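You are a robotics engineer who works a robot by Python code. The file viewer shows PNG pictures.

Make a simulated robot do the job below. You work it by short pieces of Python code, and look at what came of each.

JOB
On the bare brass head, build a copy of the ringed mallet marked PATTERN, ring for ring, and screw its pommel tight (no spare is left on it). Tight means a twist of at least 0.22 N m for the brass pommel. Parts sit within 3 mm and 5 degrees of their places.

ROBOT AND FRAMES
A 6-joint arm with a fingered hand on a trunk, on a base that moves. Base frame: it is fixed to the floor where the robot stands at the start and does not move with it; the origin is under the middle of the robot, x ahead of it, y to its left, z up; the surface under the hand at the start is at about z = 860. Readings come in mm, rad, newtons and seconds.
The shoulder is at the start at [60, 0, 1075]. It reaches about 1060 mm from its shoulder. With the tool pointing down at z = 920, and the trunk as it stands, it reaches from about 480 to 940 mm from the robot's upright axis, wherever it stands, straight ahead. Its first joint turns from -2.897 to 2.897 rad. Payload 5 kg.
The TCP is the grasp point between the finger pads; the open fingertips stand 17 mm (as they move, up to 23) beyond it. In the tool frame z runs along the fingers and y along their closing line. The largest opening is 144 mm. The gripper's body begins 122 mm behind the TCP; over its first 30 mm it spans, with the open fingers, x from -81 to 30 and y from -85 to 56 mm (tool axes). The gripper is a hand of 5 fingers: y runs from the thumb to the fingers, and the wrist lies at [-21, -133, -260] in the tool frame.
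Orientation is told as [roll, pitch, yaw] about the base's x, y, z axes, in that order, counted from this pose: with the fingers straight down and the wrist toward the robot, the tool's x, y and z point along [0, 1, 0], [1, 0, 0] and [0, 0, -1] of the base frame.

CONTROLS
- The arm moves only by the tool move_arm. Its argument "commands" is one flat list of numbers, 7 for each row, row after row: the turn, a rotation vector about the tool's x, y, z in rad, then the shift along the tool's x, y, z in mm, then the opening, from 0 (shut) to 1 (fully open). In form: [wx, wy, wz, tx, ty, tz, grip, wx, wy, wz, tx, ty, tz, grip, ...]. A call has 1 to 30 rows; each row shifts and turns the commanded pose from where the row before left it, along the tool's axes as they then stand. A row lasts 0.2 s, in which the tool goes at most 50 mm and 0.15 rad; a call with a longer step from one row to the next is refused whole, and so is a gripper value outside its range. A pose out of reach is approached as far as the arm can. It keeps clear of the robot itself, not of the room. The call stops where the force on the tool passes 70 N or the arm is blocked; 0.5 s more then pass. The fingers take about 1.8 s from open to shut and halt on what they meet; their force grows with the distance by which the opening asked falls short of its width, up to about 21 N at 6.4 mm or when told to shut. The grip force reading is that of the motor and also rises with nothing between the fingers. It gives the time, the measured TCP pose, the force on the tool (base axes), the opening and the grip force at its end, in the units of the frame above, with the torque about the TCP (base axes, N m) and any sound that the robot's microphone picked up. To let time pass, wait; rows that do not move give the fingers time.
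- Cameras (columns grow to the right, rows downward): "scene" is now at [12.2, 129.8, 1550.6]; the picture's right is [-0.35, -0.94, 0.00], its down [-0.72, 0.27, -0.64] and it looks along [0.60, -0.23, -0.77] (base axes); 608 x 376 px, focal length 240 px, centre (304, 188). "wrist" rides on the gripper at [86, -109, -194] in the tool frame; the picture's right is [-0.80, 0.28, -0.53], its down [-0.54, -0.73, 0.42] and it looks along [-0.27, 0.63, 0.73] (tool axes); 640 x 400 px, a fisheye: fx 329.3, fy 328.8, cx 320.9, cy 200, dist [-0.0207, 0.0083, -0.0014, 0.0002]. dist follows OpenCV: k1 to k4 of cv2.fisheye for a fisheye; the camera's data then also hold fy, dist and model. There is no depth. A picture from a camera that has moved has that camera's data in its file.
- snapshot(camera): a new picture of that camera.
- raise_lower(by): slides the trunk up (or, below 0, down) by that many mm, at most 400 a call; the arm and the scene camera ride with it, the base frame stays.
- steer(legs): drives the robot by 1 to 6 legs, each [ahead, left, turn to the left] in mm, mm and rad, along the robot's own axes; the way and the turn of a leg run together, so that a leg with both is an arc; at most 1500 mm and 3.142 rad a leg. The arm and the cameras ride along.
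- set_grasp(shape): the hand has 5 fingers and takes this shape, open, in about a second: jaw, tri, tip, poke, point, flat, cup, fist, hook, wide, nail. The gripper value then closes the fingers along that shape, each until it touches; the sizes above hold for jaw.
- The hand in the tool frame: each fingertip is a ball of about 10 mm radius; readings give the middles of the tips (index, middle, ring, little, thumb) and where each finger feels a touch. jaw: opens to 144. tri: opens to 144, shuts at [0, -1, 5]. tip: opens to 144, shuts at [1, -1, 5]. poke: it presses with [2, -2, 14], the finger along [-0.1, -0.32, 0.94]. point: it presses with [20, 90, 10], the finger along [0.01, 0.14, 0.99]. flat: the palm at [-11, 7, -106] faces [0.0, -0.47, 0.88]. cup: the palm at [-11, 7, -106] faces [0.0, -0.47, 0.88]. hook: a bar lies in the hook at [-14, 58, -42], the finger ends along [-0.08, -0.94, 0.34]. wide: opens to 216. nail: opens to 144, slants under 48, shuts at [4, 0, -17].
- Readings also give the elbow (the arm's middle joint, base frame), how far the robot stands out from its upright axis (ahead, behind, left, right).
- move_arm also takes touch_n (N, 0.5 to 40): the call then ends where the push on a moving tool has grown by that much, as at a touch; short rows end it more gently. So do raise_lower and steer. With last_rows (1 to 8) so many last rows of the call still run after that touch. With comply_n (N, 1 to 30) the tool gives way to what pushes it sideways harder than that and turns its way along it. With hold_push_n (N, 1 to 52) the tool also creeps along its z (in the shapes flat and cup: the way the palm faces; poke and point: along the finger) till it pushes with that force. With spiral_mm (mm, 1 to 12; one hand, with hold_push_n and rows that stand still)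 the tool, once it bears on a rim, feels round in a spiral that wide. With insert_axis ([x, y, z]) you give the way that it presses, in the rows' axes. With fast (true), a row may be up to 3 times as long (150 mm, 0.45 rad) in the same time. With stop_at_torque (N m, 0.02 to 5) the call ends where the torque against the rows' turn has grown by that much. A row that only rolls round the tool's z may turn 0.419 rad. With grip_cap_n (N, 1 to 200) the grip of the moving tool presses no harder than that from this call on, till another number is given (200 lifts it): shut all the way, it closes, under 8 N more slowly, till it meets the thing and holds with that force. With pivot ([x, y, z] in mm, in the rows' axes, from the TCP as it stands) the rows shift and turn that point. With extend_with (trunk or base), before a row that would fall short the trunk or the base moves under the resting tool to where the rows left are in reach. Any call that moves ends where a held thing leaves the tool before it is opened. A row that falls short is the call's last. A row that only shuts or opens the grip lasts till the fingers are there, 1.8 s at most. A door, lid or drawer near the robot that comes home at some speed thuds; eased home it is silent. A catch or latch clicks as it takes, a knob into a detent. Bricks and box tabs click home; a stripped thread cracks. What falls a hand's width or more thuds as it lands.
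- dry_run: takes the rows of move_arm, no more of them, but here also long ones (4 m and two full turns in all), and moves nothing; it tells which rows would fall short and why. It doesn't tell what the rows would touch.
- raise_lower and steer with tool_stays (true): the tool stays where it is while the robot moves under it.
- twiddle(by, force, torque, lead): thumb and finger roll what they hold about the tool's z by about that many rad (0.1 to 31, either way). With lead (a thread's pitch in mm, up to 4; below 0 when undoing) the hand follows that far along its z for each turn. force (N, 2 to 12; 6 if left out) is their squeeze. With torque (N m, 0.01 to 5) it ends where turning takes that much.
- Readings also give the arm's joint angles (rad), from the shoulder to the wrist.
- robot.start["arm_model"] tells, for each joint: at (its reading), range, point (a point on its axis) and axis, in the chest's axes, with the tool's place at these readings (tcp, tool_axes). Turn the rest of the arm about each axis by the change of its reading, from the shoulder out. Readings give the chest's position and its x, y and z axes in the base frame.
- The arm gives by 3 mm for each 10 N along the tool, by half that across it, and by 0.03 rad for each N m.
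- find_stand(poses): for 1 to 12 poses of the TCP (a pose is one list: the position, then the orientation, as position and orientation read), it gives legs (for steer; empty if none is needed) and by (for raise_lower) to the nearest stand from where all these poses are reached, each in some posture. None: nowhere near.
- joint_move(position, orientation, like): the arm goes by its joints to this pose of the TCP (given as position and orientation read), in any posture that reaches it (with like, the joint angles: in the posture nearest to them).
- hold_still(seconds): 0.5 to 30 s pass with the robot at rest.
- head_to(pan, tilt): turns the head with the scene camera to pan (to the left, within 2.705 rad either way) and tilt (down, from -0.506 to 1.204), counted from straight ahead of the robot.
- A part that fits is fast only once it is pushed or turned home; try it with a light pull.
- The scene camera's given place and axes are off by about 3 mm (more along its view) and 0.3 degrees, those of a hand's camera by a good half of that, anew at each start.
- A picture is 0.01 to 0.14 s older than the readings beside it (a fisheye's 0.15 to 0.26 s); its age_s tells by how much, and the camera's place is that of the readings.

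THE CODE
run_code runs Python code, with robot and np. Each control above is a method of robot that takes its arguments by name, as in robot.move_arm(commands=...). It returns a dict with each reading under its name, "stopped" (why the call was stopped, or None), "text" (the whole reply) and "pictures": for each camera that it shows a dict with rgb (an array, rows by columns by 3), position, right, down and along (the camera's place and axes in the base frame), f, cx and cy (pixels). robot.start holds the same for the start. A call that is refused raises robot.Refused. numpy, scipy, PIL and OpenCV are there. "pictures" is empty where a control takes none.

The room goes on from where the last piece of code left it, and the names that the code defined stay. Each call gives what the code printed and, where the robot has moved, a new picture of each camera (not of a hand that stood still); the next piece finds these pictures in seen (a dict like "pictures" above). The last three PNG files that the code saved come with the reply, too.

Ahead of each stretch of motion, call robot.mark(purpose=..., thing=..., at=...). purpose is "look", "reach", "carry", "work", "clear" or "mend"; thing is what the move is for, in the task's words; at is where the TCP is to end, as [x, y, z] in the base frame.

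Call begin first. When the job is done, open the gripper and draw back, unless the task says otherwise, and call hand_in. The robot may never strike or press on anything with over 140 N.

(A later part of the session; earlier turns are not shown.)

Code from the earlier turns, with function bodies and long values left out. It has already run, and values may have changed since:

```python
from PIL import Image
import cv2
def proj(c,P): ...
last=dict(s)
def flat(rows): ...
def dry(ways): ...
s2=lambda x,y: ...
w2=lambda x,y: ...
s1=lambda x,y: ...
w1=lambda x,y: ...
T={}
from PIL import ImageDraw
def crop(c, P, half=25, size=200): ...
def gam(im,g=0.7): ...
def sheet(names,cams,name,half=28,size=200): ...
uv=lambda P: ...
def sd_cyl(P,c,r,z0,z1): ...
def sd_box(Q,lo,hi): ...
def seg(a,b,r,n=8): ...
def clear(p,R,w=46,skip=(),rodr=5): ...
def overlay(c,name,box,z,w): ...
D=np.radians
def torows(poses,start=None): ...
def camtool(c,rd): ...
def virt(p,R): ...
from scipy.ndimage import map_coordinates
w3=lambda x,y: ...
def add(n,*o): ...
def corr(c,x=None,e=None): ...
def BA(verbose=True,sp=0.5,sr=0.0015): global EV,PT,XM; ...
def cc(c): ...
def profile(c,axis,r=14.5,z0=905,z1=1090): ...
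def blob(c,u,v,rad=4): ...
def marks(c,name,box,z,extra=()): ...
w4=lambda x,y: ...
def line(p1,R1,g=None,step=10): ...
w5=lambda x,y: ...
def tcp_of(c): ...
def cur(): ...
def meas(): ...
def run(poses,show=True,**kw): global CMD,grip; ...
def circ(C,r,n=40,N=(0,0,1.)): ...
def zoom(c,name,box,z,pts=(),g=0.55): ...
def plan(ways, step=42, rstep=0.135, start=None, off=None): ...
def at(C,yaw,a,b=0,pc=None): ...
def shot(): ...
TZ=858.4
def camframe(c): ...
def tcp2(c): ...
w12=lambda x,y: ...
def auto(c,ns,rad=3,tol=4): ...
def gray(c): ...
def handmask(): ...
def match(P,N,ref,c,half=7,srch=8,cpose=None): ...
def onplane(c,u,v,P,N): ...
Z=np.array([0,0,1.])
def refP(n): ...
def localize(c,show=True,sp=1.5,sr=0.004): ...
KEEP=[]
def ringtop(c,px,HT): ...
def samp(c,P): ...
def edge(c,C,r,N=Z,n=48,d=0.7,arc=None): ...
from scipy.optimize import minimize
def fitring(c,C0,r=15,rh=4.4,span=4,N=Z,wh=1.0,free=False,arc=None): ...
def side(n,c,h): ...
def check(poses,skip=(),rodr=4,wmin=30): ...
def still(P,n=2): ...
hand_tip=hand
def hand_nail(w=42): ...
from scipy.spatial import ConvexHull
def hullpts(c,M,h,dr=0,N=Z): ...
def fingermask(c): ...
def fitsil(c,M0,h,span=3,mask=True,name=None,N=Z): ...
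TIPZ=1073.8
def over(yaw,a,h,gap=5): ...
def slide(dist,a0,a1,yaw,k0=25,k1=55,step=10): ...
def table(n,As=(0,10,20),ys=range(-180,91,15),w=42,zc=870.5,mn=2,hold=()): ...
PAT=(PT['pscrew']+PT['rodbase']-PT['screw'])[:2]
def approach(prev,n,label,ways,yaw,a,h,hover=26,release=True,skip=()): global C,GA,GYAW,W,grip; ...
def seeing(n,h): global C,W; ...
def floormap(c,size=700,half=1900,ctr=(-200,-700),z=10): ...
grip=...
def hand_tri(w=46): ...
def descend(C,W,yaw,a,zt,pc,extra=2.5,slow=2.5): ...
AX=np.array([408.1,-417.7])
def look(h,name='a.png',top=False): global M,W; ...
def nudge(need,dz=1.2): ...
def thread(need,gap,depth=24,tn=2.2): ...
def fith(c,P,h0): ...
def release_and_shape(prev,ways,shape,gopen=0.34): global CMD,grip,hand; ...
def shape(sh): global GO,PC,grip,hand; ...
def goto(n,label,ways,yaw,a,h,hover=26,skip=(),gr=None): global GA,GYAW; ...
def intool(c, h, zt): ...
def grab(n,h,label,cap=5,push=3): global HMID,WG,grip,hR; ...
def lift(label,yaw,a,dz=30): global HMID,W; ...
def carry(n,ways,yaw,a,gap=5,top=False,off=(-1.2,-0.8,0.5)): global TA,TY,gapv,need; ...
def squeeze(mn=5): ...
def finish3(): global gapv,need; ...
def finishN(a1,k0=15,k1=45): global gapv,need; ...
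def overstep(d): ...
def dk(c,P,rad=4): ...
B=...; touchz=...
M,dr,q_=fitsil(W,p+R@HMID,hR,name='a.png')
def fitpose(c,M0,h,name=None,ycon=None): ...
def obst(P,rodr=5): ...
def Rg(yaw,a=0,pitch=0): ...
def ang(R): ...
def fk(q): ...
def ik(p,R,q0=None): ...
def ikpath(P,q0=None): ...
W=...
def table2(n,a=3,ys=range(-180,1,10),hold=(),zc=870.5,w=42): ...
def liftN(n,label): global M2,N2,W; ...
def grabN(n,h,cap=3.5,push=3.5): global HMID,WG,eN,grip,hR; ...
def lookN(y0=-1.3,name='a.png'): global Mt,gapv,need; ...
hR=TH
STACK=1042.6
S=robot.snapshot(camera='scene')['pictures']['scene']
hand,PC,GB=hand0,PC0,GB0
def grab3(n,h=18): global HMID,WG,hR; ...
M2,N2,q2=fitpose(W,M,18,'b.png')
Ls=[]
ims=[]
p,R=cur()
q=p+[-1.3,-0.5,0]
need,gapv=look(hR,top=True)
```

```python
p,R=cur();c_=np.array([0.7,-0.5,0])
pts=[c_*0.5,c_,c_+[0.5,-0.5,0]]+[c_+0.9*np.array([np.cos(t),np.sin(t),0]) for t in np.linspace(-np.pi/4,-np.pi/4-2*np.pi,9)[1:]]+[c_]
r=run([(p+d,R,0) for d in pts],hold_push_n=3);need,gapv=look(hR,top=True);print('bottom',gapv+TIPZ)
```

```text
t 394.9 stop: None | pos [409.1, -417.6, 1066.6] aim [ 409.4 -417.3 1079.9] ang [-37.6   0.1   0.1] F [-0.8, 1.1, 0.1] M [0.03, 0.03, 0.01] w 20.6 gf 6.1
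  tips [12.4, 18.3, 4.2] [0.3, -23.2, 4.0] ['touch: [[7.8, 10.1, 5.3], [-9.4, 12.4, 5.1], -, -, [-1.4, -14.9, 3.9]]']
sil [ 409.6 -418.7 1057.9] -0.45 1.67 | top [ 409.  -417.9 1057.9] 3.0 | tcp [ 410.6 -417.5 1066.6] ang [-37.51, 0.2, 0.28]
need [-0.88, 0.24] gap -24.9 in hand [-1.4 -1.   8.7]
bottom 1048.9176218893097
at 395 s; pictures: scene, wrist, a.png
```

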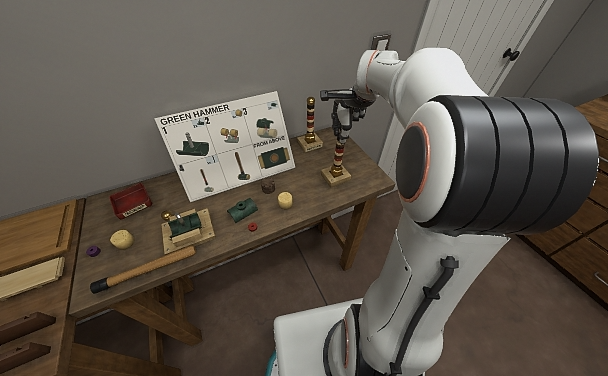

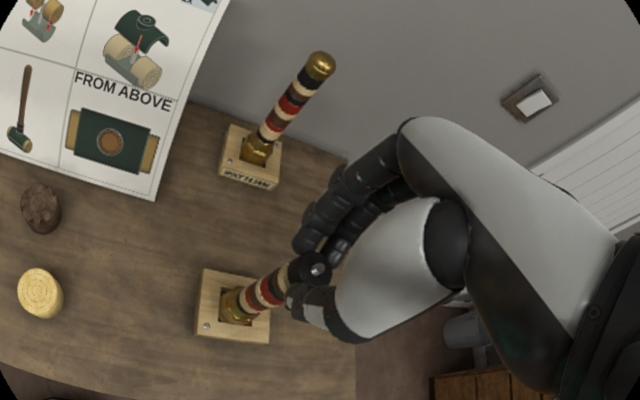

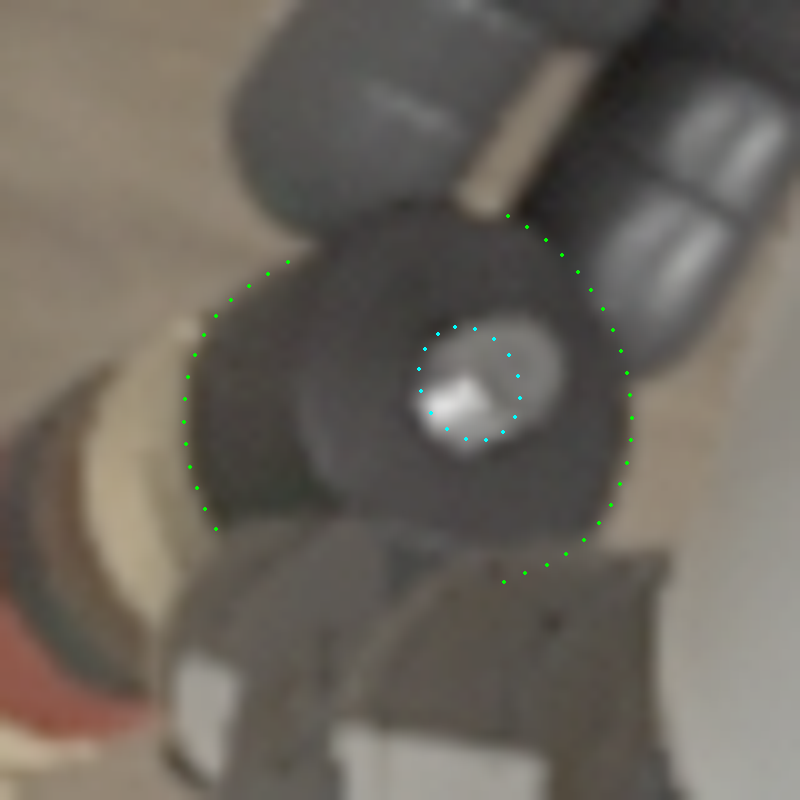

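```python
p,R=cur()
r=run([(p+[0,0,-k],R,0) for k in (2,4,5.3,6.3,7.2,8.1,9,9.9,10.8)],touch_n=4);need,gapv=look(hR,top=True,name='b.png');print('bottom',gapv+TIPZ)
WR=W
zoom(W,'a.png',(220,35,360,200),6,g=0.6)
```

```text
t 396.5 stop: stopped in row 5: the force on the tool changed by as much as was asked; the commanded pose now lies on the row's line, as far along as the tool got | pos [408.1, -417.3, 1061.7] aim [ 409.1 -417.6 1055.8] ang [-37.6   0.1   0.1] F [-0.6, -0.4, -0.7] M [-0.01, 0.01, -0.01] w 15.5 gf 4.1
  tips [12.5, 15.9, 5.9] [-0.5, -19.0, 4.1] ['touch: [[8.7, 11.8, 6.0], [-8.3, 13.0, 11.2], -, -, [-0.2, -13.2, 3.9]]', "stopped in row 5: the force on the tool changed by as much as was asked; the commanded pose now lies on the row's line, as far along as the tool got"]
sil [ 410.4 -419.7 1051.1] -0.53 1.76 | top [ 409.9 -419.  1051.1] 3.1 | tcp [ 409.7 -417.5 1059.8] ang [-37.52, 0.2, 0.28]
need [-1.81, 1.32] gap -31.7 in hand [-1.1  1.2  8.7]
bottom 1042.098680331234
at 396 s; pictures: scene, wrist, b.png, a.png
```

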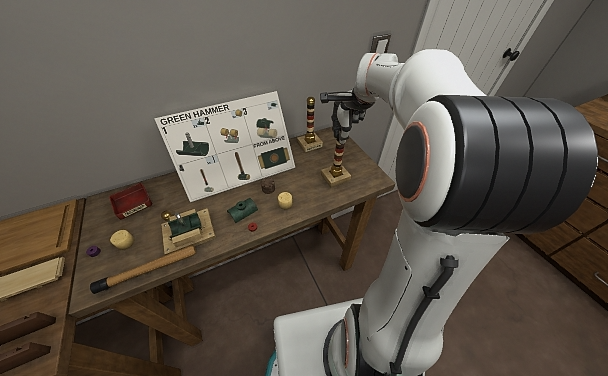

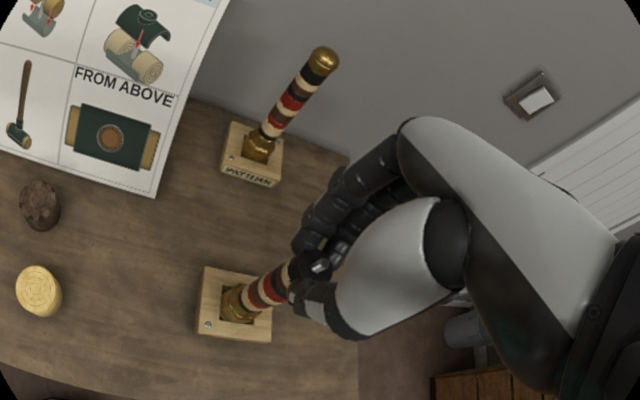

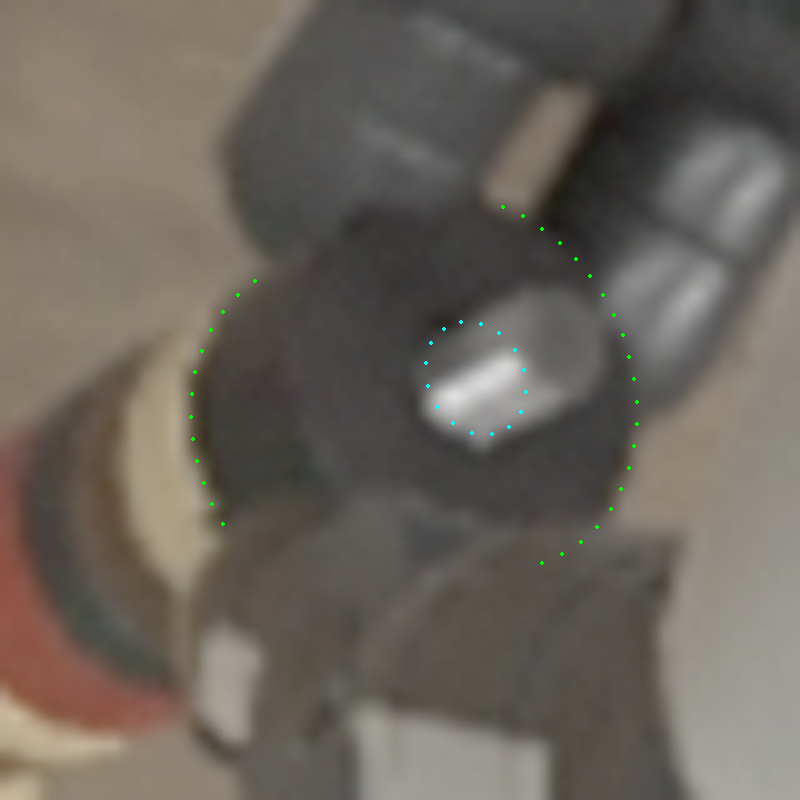

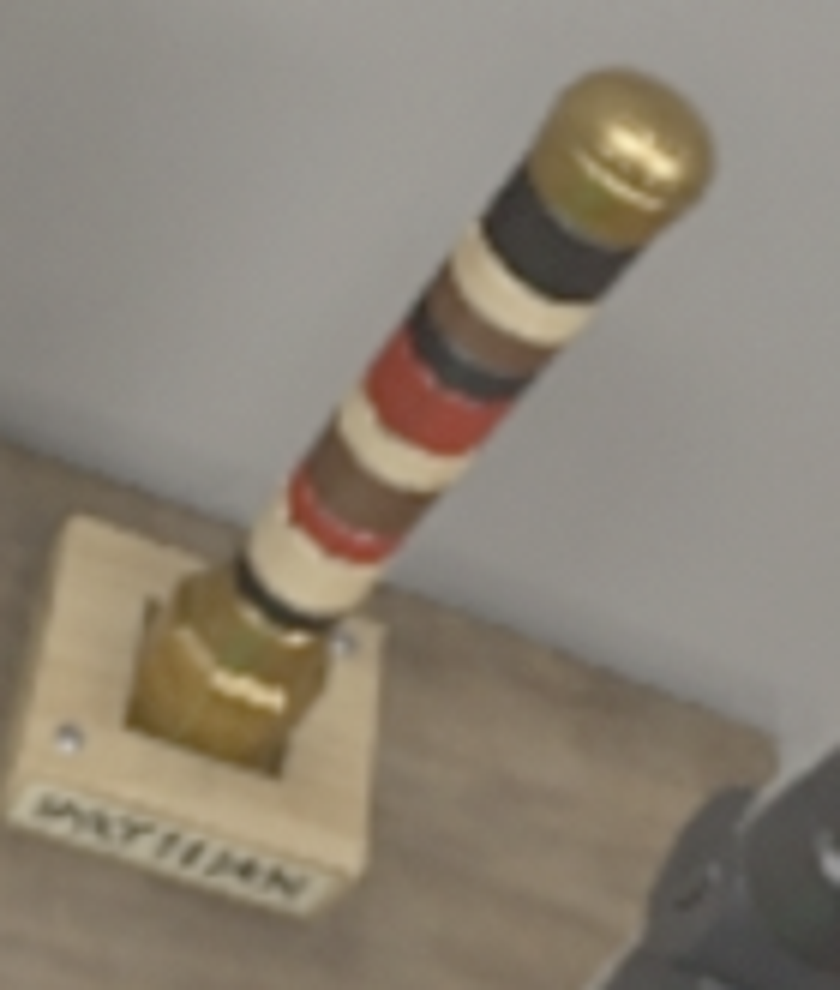

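```python
STACK=1061.
Pp=np.r_[PAT[:2],1075.]
L=[]
for i,c_ in enumerate(KEEP):
    if c_.get('model')!='fisheye' or any(c_ is x[2] for x in L): continue
    q=proj(cc(c_),Pp)[0];d=Pp-cc(c_)['position']
    if 25<q[0]<615 and 22<q[1]<380 and d@np.array(c_['along'])>0: L.append((np.linalg.norm(d),i,c_,q,np.degrees(np.arcsin(-d[2]/np.linalg.norm(d)))))
L.sort(key=lambda x:x[0])
for l in L[:14]: print(round(l[0]),l[1],l[3].round(),round(l[4]))
def grid(im,half,step=5):
    I=Image.fromarray(im);d=ImageDraw.Draw(I);n=I.width
    for k in range(-half,half+1,step):
        x=(k+half)/(2*half)*n;d.line([x,0,x,8 if k%10 else 16],fill=(0,255,0));d.line([0,x,8 if k%10 else 16,x],fill=(0,255,0))
    return np.array(I)
sel=[L[0],L[3],L[7],L[12]]
ims=[grid(gam(crop(cc(l[2]),Pp,30,400),0.6),30) for l in sel]
Pm=T['pommel']
L2=[]
for i,c_ in enumerate(KEEP):
    if c_.get('model')!='fisheye' or any(c_ is x[2] for x in L2): continue
    q=proj(cc(c_),Pm)[0];d=Pm-cc(c_)['position']
    if 10<q[0]<630 and 10<q[1]<398 and d@np.array(c_['along'])>0: L2.append((np.linalg.norm(d),i,c_,q,np.degrees(np.arcsin(-d[2]/np.linalg.norm(d)))))
L2.sort(key=lambda x:x[0])
for l in L2[:8]: print('loose',round(l[0]),l[1],l[3].round(),round(l[4]))
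ims2=[grid(gam(crop(cc(l[2]),Pm,30,400),0.6),30) for l in L2[:3]]+[grid(gam(crop(cc(S),Pm,30,400),0.6),30)]
Image.fromarray(np.vstack([np.hstack(ims),np.hstack(ims2)])).save('a.png')
```

```text
348 66 [349.  29.] 23
352 98 [322.  31.] 24
354 106 [319.  36.] 25
361 85 [307.  49.] 28
361 97 [310.  48.] 27
363 54 [307.  51.] 29
363 105 [310.  50.] 28
364 39 [307.  49.] 29
366 53 [304.  56.] 31
367 19 [324.  53.] 28
370 116 [324.  59.] 29
372 94 [297.  63.] 31
373 95 [298.  64.] 31
373 115 [321.  64.] 30
loose 198 70 [196. 386.] 53
loose 221 67 [195. 397.] 52
Traceback (most recent call last):
  File "code168", line 27, in <module>
    Image.fromarray(np.vstack([np.hstack(ims),np.hstack(ims2)])).save('a.png')
                    ~~~~~~~~~^^^^^^^^^^^^^^^^^^^^^^^^^^^^^^^^^^
ValueError: all the input array dimensions except for the concatenation axis must match exactly, but along dimension 1, the array at index 0 has size 1600 and the array at index 1 has size 1200
at 396 s; pictures: none, as the robot has not moved
```

```python
ims=[grid(gam(crop(cc(l[2]),Pp,30,480),0.6),30) for l in (L[0],L[1],L[2])]
ims2=[grid(gam(crop(cc(l[2]),Pm,30,480),0.6),30) for l in L2[:2]]+[grid(gam(crop(cc(S),Pm,30,480),0.6),30)]
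Image.fromarray(np.vstack([np.hstack(ims),np.hstack(ims2)])).save('a.png')
print(PAT)
```

```text
[ 625.4 -488. ]
at 396 s; pictures: a.png
```

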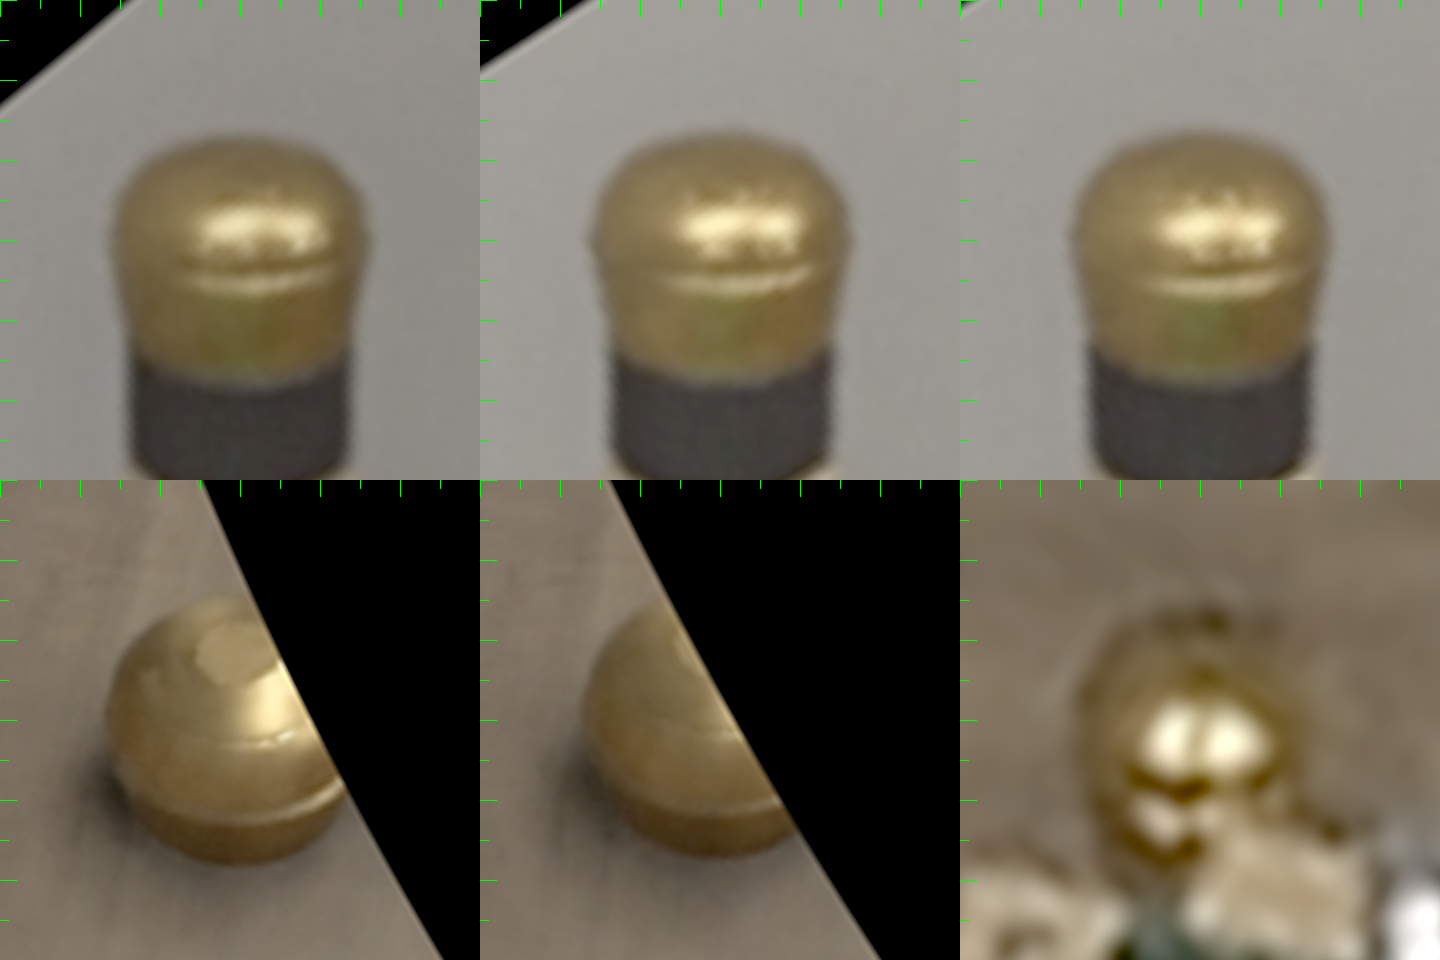

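```python
hand0,PC0=hand,PC
hand,PC=hand_tip,np.array([0.3,-0.8,5.3])
print(last["joints allow a turn about the tool's z of"])
for y in range(-120,121,15):
    p=at([*T['pommel'][:2],871],y,0);p[2]=876.5;c,k=clear(p,Rg(D(y),0),50,skip=('_pommel',),rodr=4)
    P=plan([(450,-100,1110,(y-42)/2,0,0,0.3),(p[0],p[1],1010,y,0,0,0.3),(*p,y,0,0,0.3)],step=48,rstep=0.145);q=ikpath(P)
    c2=min(clear(p+[0,0,dz],Rg(D(y),0),50,skip=('_pommel',),rodr=4) for dz in (20,40,70,100,130))
    print(y,c,k,c2,np.round(q[-1],2).tolist(),robot.dry_run(commands=flat(torows(P)[:30]))['text'].split('\n')[0][:60],len(P))
hand,PC=hand0,PC0
S=robot.snapshot(camera='scene')['pictures']['scene']
def boxpts(lo,hi):
    out=[]
    for z in (hi[2],):
        for t in np.linspace(0,1,15):
            out+=[B(lo[0]+(hi[0]-lo[0])*t,lo[1],z),B(lo[0]+(hi[0]-lo[0])*t,hi[1],z),B(lo[0],lo[1]+(hi[1]-lo[1])*t,z),B(hi[0],lo[1]+(hi[1]-lo[1])*t,z)]
    return np.array(out)
zoom(S,'a.png',(140,185,230,265),12,np.vstack([boxpts([445,230,850],[568,376,868]),boxpts([460,255,850],[560,345,900]),circ(T['pommel'],16.5),circ([577,122.7,960],7,12)]),g=0.7)
```

```text
[2.443, -1.92]
-120 2 cradle2 (21, 'cradle') [-0.92, 1.37, 0.0, 0.21, -2.59, 3.76, 0.21] would fall short: row 13, 14 (row 13: joint 5 at its end (1  18
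-105 4 cradle2 (22, 'cradle2') [-0.94, 1.38, 0.0, 0.21, -1.46, 2.42, 1.2] would fall short: row 14, 15 (row 14: joint 5 at its end (1  18
-90 5 cradle2 (20, 'cradle') [-0.96, 1.16, 0.0, 0.62, -1.26, 2.0, 1.34] every row is in reach 18
-75 8 cradle2 (12, 'cradle') [-0.96, 0.98, 0.0, 0.94, -1.15, 1.64, 1.4] every row is in reach 18
-60 -1 cradle (5, 'cradle') [-0.95, 0.86, 0.0, 1.16, -1.1, 1.35, 1.37] every row is in reach 18
-45 -9 cradle (2, 'cradle') [-0.93, 0.76, 0.0, 1.33, -1.06, 1.08, 1.3] every row is in reach 18
-30 -11 cradle (1, 'cradle') [-0.89, 0.69, 0.0, 1.45, -0.99, 0.82, 1.17] every row is in reach 18
-15 -12 cradle (-3, 'cradle2') [-0.85, 0.64, 0.0, 1.53, -0.85, 0.59, 0.94] every row is in reach 18
0 -16 cradle2 (-10, 'cradle2') [-0.79, 0.62, 0.0, 1.56, -0.51, 0.41, 0.46] every row is in reach 18
15 -12 cradle2 (-7, 'cradle2') [-0.73, 0.63, 0.0, 1.55, 0.08, 0.38, -0.34] every row is in reach 18
30 -5 cradle2 (1, 'cradle2') [-0.68, 0.67, 0.0, 1.49, 0.45, 0.52, -1.0] every row is in reach 18
45 1 cradle2 (10, 'cradle2') [-0.63, 0.73, 0.0, 1.38, 0.52, 0.74, -1.41] every row is in reach 18
60 13 cradle2 (21, 'cradle') [-0.61, 0.81, 0.0, 1.23, 0.47, 1.0, -1.7] every row is in reach 18
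75 27 cradle (28, 'cradle') [-0.59, 0.93, 0.0, 1.04, 0.35, 1.28, -1.95] every row is in reach 19
90 18 cradle (19, 'cradle') [-0.59, 1.08, 0.0, 0.77, 0.19, 1.59, -2.19] every row is in reach 20
105 8 cradle (11, 'cradle') [-0.6, 1.38, 0.0, 0.21, -0.07, 2.07, -2.46] would fall short: row 17, 18 (row 17: the arm is stretched;  21
120 -3 cradle (3, 'cradle') [-0.62, 1.38, 0.0, 0.21, -0.18, 2.18, -2.74] would fall short: row 19, 20 (row 19: the arm is stretched;  23
at 396 s; pictures: scene, wrist, a.png
```

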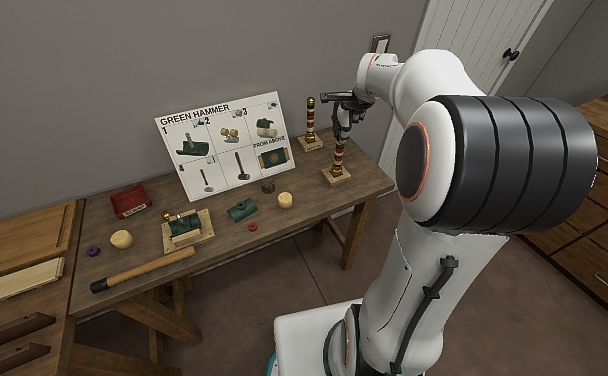

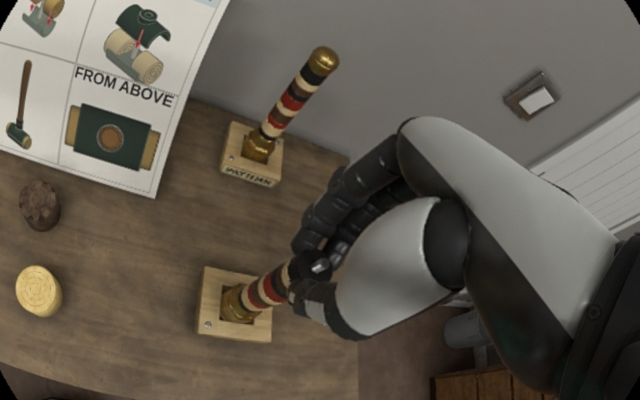

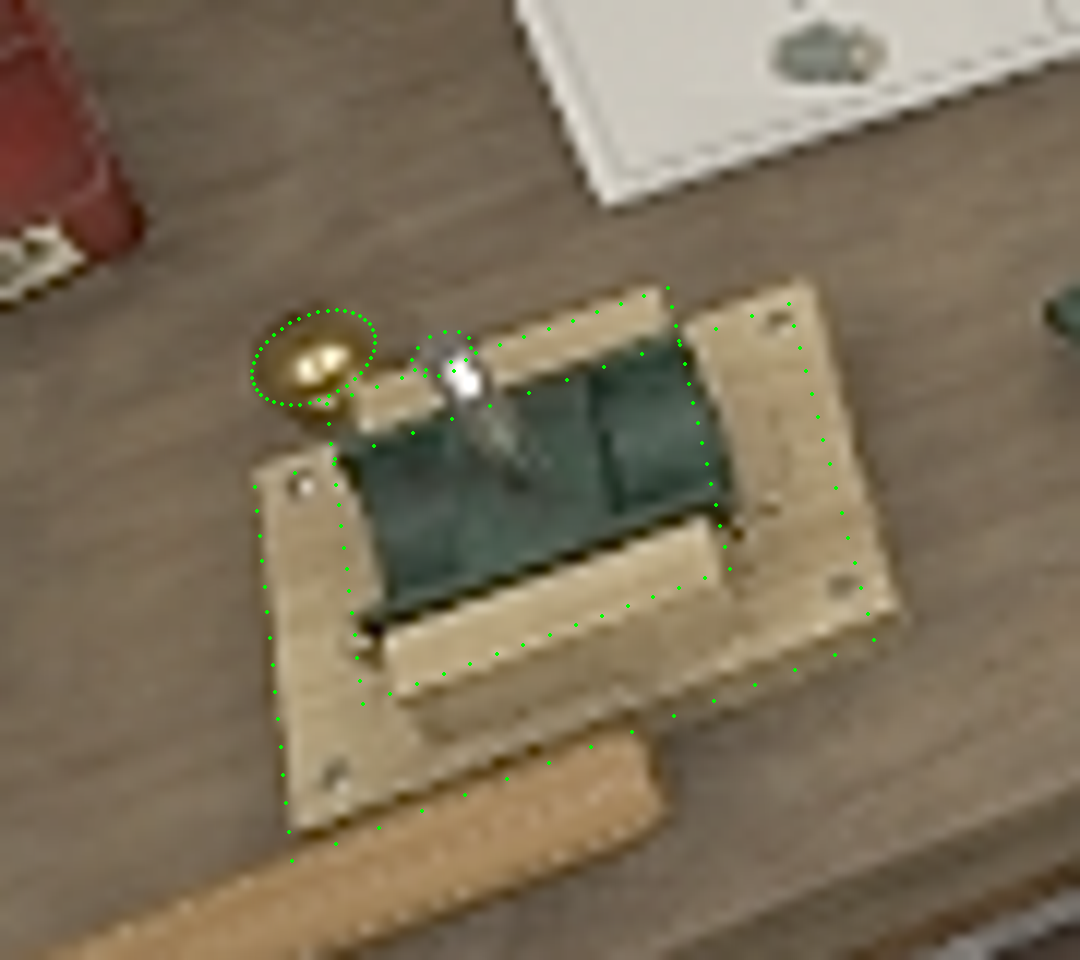

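```python
p,R=cur()
ok=release_and_shape('thick black ring',[(p[0],p[1],1095,-38,0),(p[0]+6,p[1]+16,1122,-34,0)],'tip',gopen=0.34)
if ok:
    robot.mark(purpose='reach',thing='brass pommel',at=[685.,148.,877.])
    shape('tip');GO=0.36
    GYAW,GA=75,0
    g=at([*T['pommel'][:2],870],GYAW,0);g[2]=touchz(0)+42
    P=plan([(*B(505,-130,1122),-12,0,0,0.7),(*B(535,120,1090),28,0,0,GO),(*B(588,320,1025),64,0,0,GO),(g[0]-1,g[1]-3,g[2]+34,GYAW-1,0,0,GO),(*g,GYAW,0,0,GO)],step=44,off=np.array([0.5,-1,3.]))
    if check(P,wmin=52):
        r=run(still(P,2));W=shot();EV[id(W)]=np.zeros(6);KEEP.append(W);WP=W
        q=proj(cc(W),T['pommel'])[0].astype(int);print(q,cur()[0]-tcp2(W)[0])
        zoom(W,'a.png',(q[0]-45,q[1]-45,q[0]+45,q[1]+45),10,np.vstack([circ(T['pommel'],16.5),circ(np.r_[T['pommel'][:2],TZ],14.3)]))
```

```text
3 rows 20rod 20rod 29rod | every row is in reach
t 398.0 stop: None | pos [408.5, -417.3, 1061.6] aim [ 409.1 -417.6 1061.7] ang [-37.6   0.1   0.1] F [0.0, -0.4, -0.6] M [0.01, -0.02, -0.02] w 49.6 gf 0.2
  tips [13.3, 34.0, 4.5] [-1.0, -36.2, 4.0] ['mean force: [-0.36, -0.05, 0.27]']
17 rows 71stac 84stac 110rod 135rod 165rod 184boar 181boar 174boar 165boar 148grod 122grod 106grod 96grod 82grod 68crad 43crad 25_pom | every row is in reach
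t 404.5 stop: None | pos [689.5, 142.9, 921.7] aim [686.3 147.6 921.1] ang [74.9 -0.1 -0.1] F [0.2, -0.4, 0.5] M [-0.01, 0.01, 0.0] w 52.0 gf 0.0
  tips [0.2, 35.8, 6.0] [0.0, -37.7, 3.8] ['mean force: [0.02, 0.12, -0.27]']
[278 275] [-4.2  4.8 -1.3]
at 405 s; pictures: scene, wrist, a.png
```

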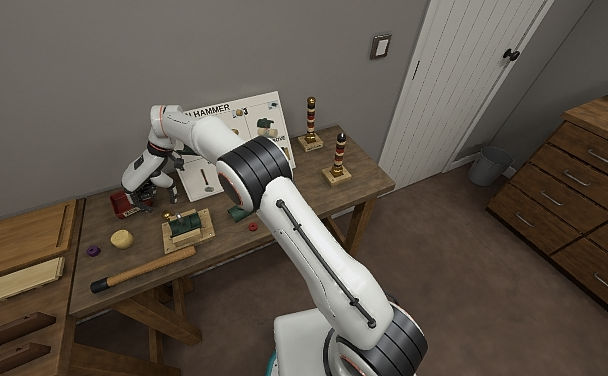

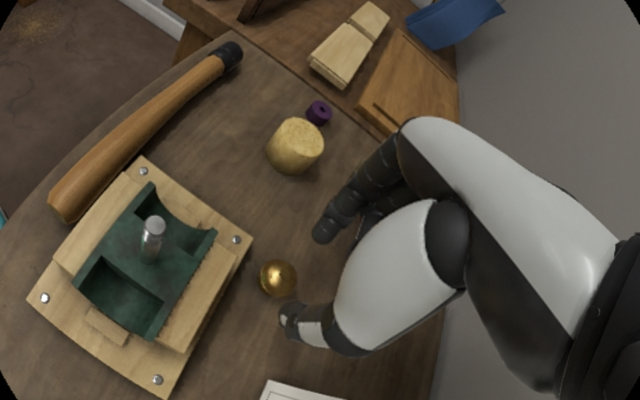

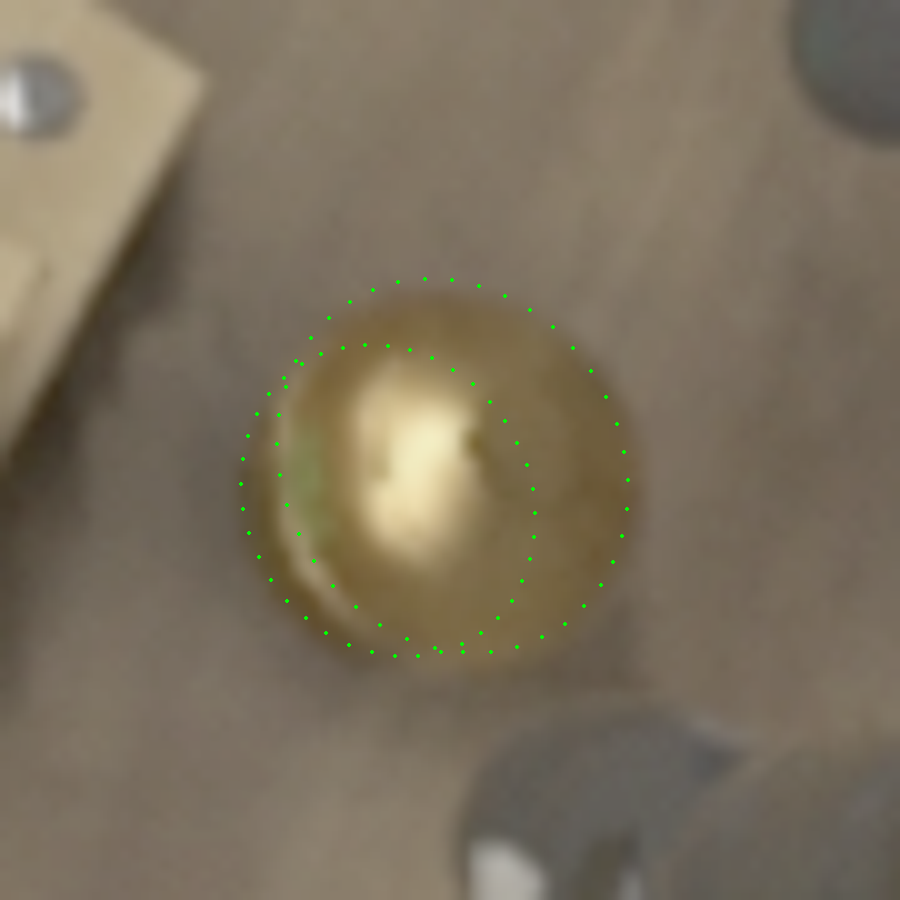

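```python
PR=np.array([14.0,16.4,13.5,25.5,2.0])
def pprof(pr):
    r0,r1,z1,zt,e=pr;t=np.linspace(0,np.pi/2,12)
    return [(r0,0.3)]+[(max(r1*np.cos(a)**(2/e),0.1),z1+(zt-z1)*np.sin(a)**(2/e)) for a in t[:-1]]+[(0.1,zt)]
def phull(c,Bs,pr,N=Z,n=140):
    N=np.array(N);P=np.vstack([circ(Bs+N*z,r,48,N) for r,z in pprof(pr)]);q=proj(cc(c),P);q=q[ConvexHull(q).vertices]
    q=np.vstack([q,q[:1]]);L=np.r_[0,np.cumsum(np.linalg.norm(np.diff(q,axis=0),axis=1))];t=np.linspace(0,L[-1],n,endpoint=False)
    Q=np.c_[np.interp(t,L,q[:,0]),np.interp(t,L,q[:,1])];d=np.roll(Q,-1,0)-np.roll(Q,1,0);nn=np.c_[d[:,1],-d[:,0]];return Q,nn/np.linalg.norm(nn,axis=1)[:,None]
def escore(c,Q,n,m=None):
    im=c.setdefault('_s',np.sqrt(c['rgb'].astype(float)))
    S_=lambda q:np.stack([map_coordinates(im[...,k],[q[:,1],q[:,0]],order=1,mode='nearest') for k in range(3)],1)
    v=np.sqrt(np.linalg.norm(S_(Q+0.8*n)-S_(Q-0.8*n),axis=1)+0.05)
    if m is not None: v=v[m[Q[:,1].round().astype(int).clip(0,399),Q[:,0].round().astype(int).clip(0,639)]==0]
    return v.mean()
def drawp(c,Q,name,ctr,half=42,extra=()):
    q=proj(cc(c),ctr)[0];box=(int(q[0])-half,int(q[1])-half,int(q[0])+half,int(q[1])+half);z=800/(2*half)
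    I=Image.fromarray(gam(c['rgb'],0.55)).crop(box).resize((800,800),Image.BICUBIC);d=ImageDraw.Draw(I)
    for pts,col in((Q[::2],(0,255,0)),(proj(cc(c),np.array(extra)) if len(extra) else [],(0,255,255))):
        for u,v in pts: X=(u+.5-box[0])*z;Y=(v+.5-box[1])*z;d.ellipse([X-1.5,Y-1.5,X+1.5,Y+1.5],fill=col)
    I.save(name)
views=[l[2] for l in L[:6]]
def f(x): return -np.mean([escore(c_,*phull(c_,np.r_[PAT[:2]+x[:2],1061.3],x[2:7])) for c_ in views])
x0=np.r_[0,0,PR];so=minimize(f,x0,method='Nelder-Mead',options=dict(initial_simplex=x0+np.vstack([np.zeros(7),np.diag([.7,.7,.4,.4,1,1,.3])]),xatol=.02,fatol=1e-4,maxfev=900));print(so.x.round(2).tolist(),so.fun)
PR=so.x[2:7].copy();drawp(views[0],phull(views[0],np.r_[PAT[:2]+so.x[:2],1061.3],PR)[0],'b.png',np.r_[PAT[:2],1075],half=28)
def tipmask(c):
    p,R=tcp2(c);m=np.zeros((400,640),np.uint8);ft=np.array(last['fingertips'])
    for i,sg in((0,1),(4,-1)):
        for t in np.linspace(-0.25,1,8):
            P=p+R@(ft[i]+t*np.array([0,sg*12,-22]));q=proj(cc(c),P)[0];cv2.circle(m,(int(round(q[0])),int(round(q[1]))),int(round(329*12/np.linalg.norm(P-c['position']))),1,-1)
    cv2.fillPoly(m,[np.array([(346,255),(362,240),(400,200),(450,300),(340,370),(331,300)])],1)
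    return m
def fitpom(c,B0,span=3,name='a.png',N=Z):
    m=tipmask(c);Q0,n0=phull(c,B0,PR,N);J=np.array([proj(cc(c),B0+d+[0,0,13])[0]-proj(cc(c),B0+[0,0,13])[0] for d in np.eye(3)[:2]]).T
    ok=m[Q0[:,1].round().astype(int).clip(0,399),Q0[:,0].round().astype(int).clip(0,639)]==0
    f=lambda x:-escore(c,(Q0+J@x[:2]+n0*x[2])[ok],n0[ok])
    x=min([np.array([a,b,0]) for a in np.arange(-span,span+.1,.5) for b in np.arange(-span,span+.1,.5)],key=f)
    so=minimize(f,x,method='Nelder-Mead',options=dict(initial_simplex=x+np.vstack([np.zeros(3),np.eye(3)*.3]),xatol=.01,fatol=1e-5));x=so.x;Bn=B0+[x[0],x[1],0]
    if name: drawp(c,(Q0+J@x[:2]+n0*x[2])[ok],name,Bn+[0,0,13],extra=circ(Bn+np.array(N)*PR[3],5,14,N))
    return Bn,round(x[2],2),round(-so.fun,2)
Bp,dr,q_=fitpom(W,np.r_[T['pommel'][:2],TZ],span=4);print(Bp,dr,q_)
```

```text
[0.26, -0.25, 14.4, 16.19, 13.31, 25.65, 2.48] -1.7238910072088285
[685.3 146.4 858.4] 0.05 1.05
at 405 s; pictures: b.png, a.png
```

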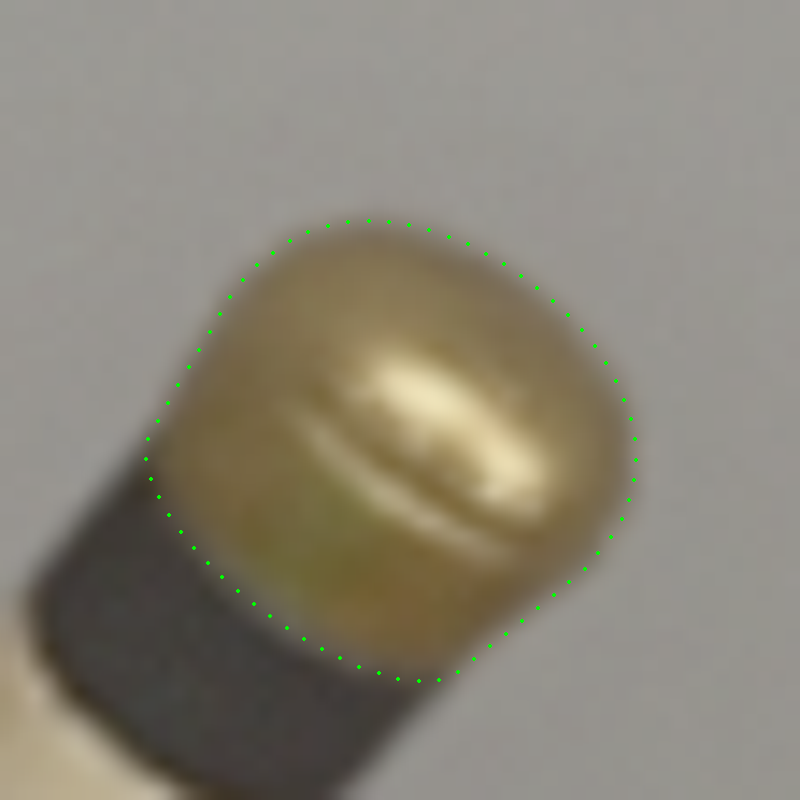

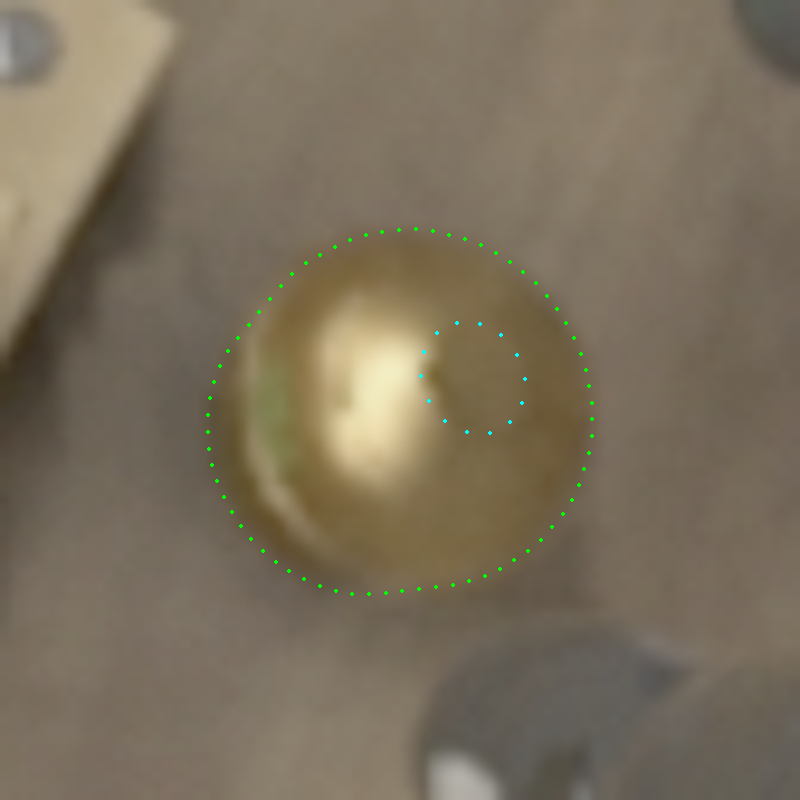

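```python
zt=touchz(0);C=np.r_[Bp[:2]+[0.9,-1.0],0]
P=descend(C,W,GYAW,0,zt,PC,extra=5,slow=3)
if check(P,skip=('_pommel',),wmin=52):
    r=run(P,touch_n=2.5)
    WG=shot();EV[id(WG)]=np.zeros(6);KEEP.append(WG);p,R=tcp2(WG)
    Bq,dr,q_=fitpom(WG,np.r_[(p+R@PC)[:2],TZ+p[2]-zt],span=5);m=R.T@(Bq-p);print(p,zt,Bq,dr,q_,'base in tool',m)
```

```text
13 rows 35crad 31crad 28crad 26crad 24crad 24crad 24crad 23crad 23crad 22crad 22crad 22crad 21crad | every row is in reach
t 407.1 stop: stopped in row 8: the force on the tool changed by as much as was asked; the commanded pose now lies on the row's line, as far along as the tool got | pos [682.2, 150.6, 877.7] aim [682.5 150.9 870.3] ang [74.9 -0.1 -0.1] F [-0.3, -0.4, 1.5] M [0.0, -0.02, -0.03] w 53.3 gf 0.0
  tips [0.0, 35.8, 5.3] [-0.4, -37.7, 3.3] ['touch: [[4.0, 38.1, 17.9], -, -, -, -]', "stopped in row 8: the force on the tool changed by as much as was asked; the commanded pose now lies on the row's line, as far along as the tool got"]
[683.6 148.5 876.9] 876.1 [683.8 144.4 859.2] -0.71 1.09 base in tool [-1.2 -3.9 17.7]
at 407 s; pictures: scene, wrist, a.png
```

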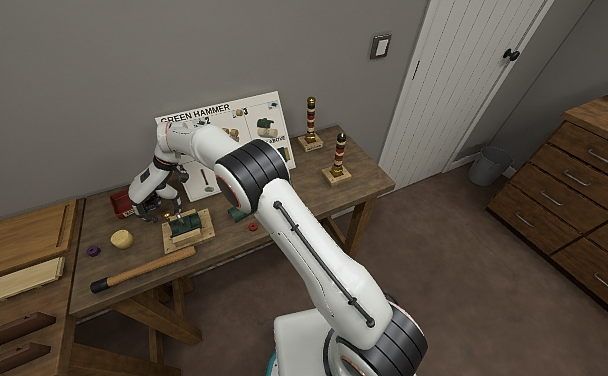

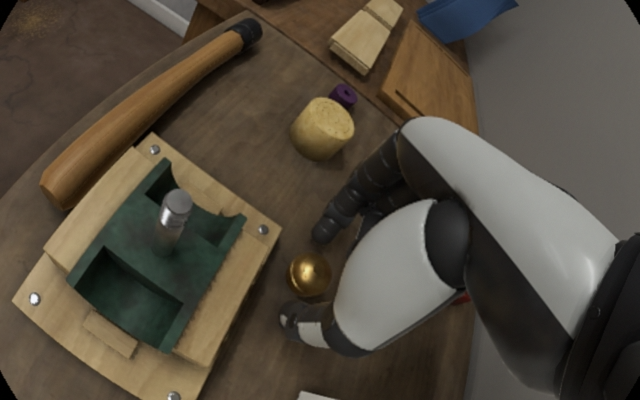

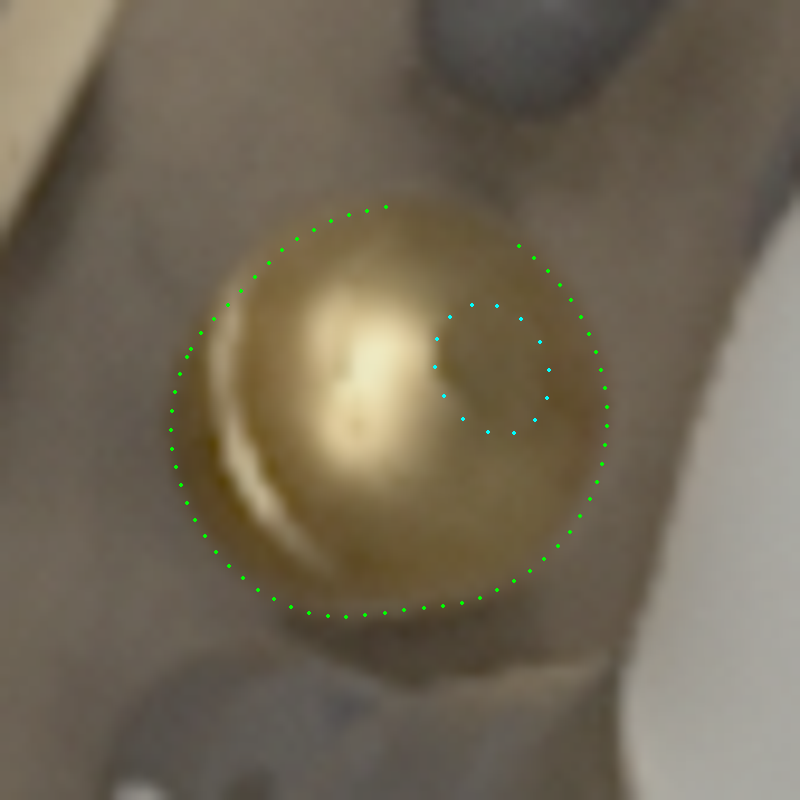

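```python
from scipy.ndimage import gaussian_filter
def brass(c):
    if '_b' not in c:
        im=np.stack([gaussian_filter(c['rgb'][...,k].astype(float),0.6) for k in range(3)],-1)+4
        c['_b']=np.clip(np.log((im[...,0]+im[...,1])/2/im[...,2]),0,0.9)
    return c['_b']
def bscore(c,Q,n):
    b=brass(c);S_=lambda q:map_coordinates(b,[q[:,1],q[:,0]],order=1,mode='nearest')
    v=S_(Q-1.3*n)-S_(Q+1.3*n);return (np.sign(v)*np.sqrt(np.abs(v)+1e-4)).mean()
def fitpom(c,B0,span=3,name='a.png',N=Z,mask=True):
    m=tipmask(c)*mask;Q0,n0=phull(c,B0,PR,N);J=np.array([proj(cc(c),B0+d+[0,0,13])[0]-proj(cc(c),B0+[0,0,13])[0] for d in np.eye(3)[:2]]).T
    ok=m[Q0[:,1].round().astype(int).clip(0,399),Q0[:,0].round().astype(int).clip(0,639)]==0
    f=lambda x:-bscore(c,(Q0+J@x[:2]+n0*x[2])[ok],n0[ok])*np.sign(1)
    x=min([np.array([a,b,0]) for a in np.arange(-span,span+.1,.5) for b in np.arange(-span,span+.1,.5)],key=f)
    so=minimize(f,x,method='Nelder-Mead',options=dict(initial_simplex=x+np.vstack([np.zeros(3),np.eye(3)*.3]),xatol=.01,fatol=1e-6));x=so.x;Bn=B0+[x[0],x[1],0]
    if name: drawp(c,(Q0+J@x[:2]+n0*x[2])[ok],name,Bn+[0,0,13],extra=circ(Bn+np.array(N)*PR[3],5,14,N))
    return Bn,round(x[2],2),round(-so.fun,2)
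Q0,n0=phull(WG,Bq,PR);print('outward?',np.mean(np.sum((Q0-Q0.mean(0))*n0,1))>0)
p,R=tcp2(WG);Bq,dr,q_=fitpom(WG,Bq,span=3,mask=False);m=R.T@(Bq-p);print(Bq,dr,q_,'base in tool',m)
q=proj(cc(WG),Bq+[0,0,13])[0].astype(int);b=brass(WG)[q[1]-42:q[1]+42,q[0]-42:q[0]+42];Image.fromarray((b/0.9*255).astype(np.uint8)).resize((800,800),Image.BICUBIC).save('b.png')
```

```text
outward? True
[683.3 145.2 859.2] -1.05 0.56 base in tool [-0.6 -3.3 17.7]
at 407 s; pictures: a.png, b.png
```

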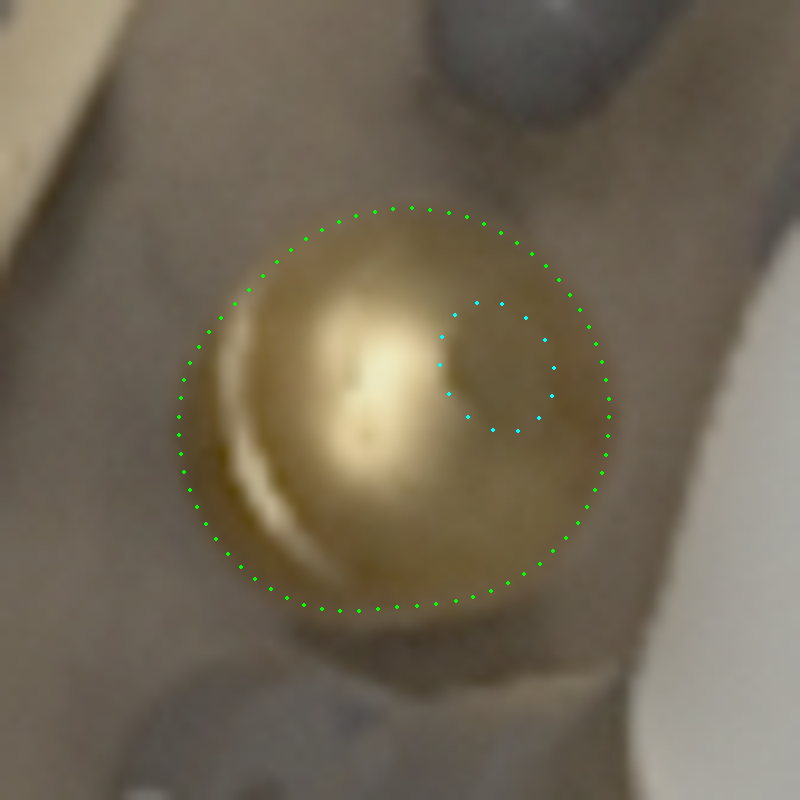

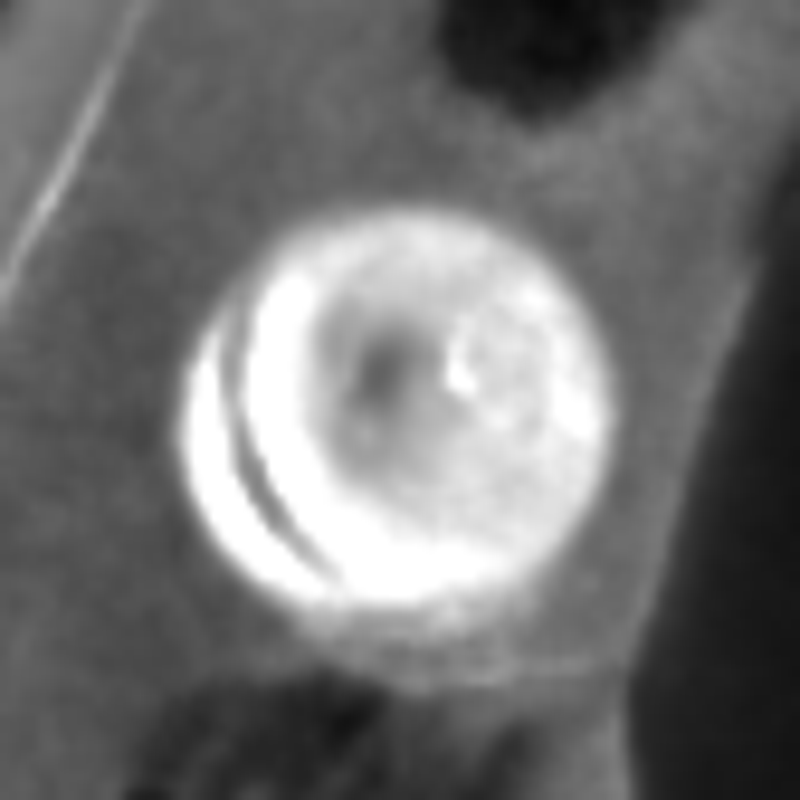

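```python
xh=np.array([-np.sin(D(GYAW)),np.cos(D(GYAW)),0]);yh=np.array([np.cos(D(GYAW)),np.sin(D(GYAW)),0])
p,R=cur();d=-0.5*xh-1.8*yh
run([(p+d+[0,0,0.5],R,grip),(p+d,R,grip)],show=False);p,R=cur()
r=run([(p,R,0.0)]*4,grip_cap_n=10);ok=squeeze(6);print(ok)
WG=shot();EV[id(WG)]=np.zeros(6);KEEP.append(WG);p,R=tcp2(WG)
Bq,dr,q_=fitpom(WG,np.r_[(p+R@PC)[:2],TZ+p[2]-zt-0.3],span=3);HB=R.T@(Bq-p);print(p,Bq,dr,q_,'base in tool',HB)
```

```text
t 410.5 stop: None | pos [683.1, 147.7, 878.5] aim [682.5 149.1 877.7] ang [74.9 -0.1 -0.1] F [-0.9, 0.8, 0.2] M [0.06, -0.02, 0.0] w 29.0 gf 10.2
  tips [0.2, 23.2, 6.1] [0.1, -26.0, 3.9] ['mean force: [-0.08, 0.43, 0.31]', 'touch: [[1.6, 16.8, 6.5], -, -, -, [-1.9, -17.1, 3.8]]']
True
[684.3 149.4 877.5] [683.6 148.  859.5] -1.04 0.56 base in tool [ 0.2 -1.5 18. ]
at 411 s; pictures: scene, wrist, a.png
```

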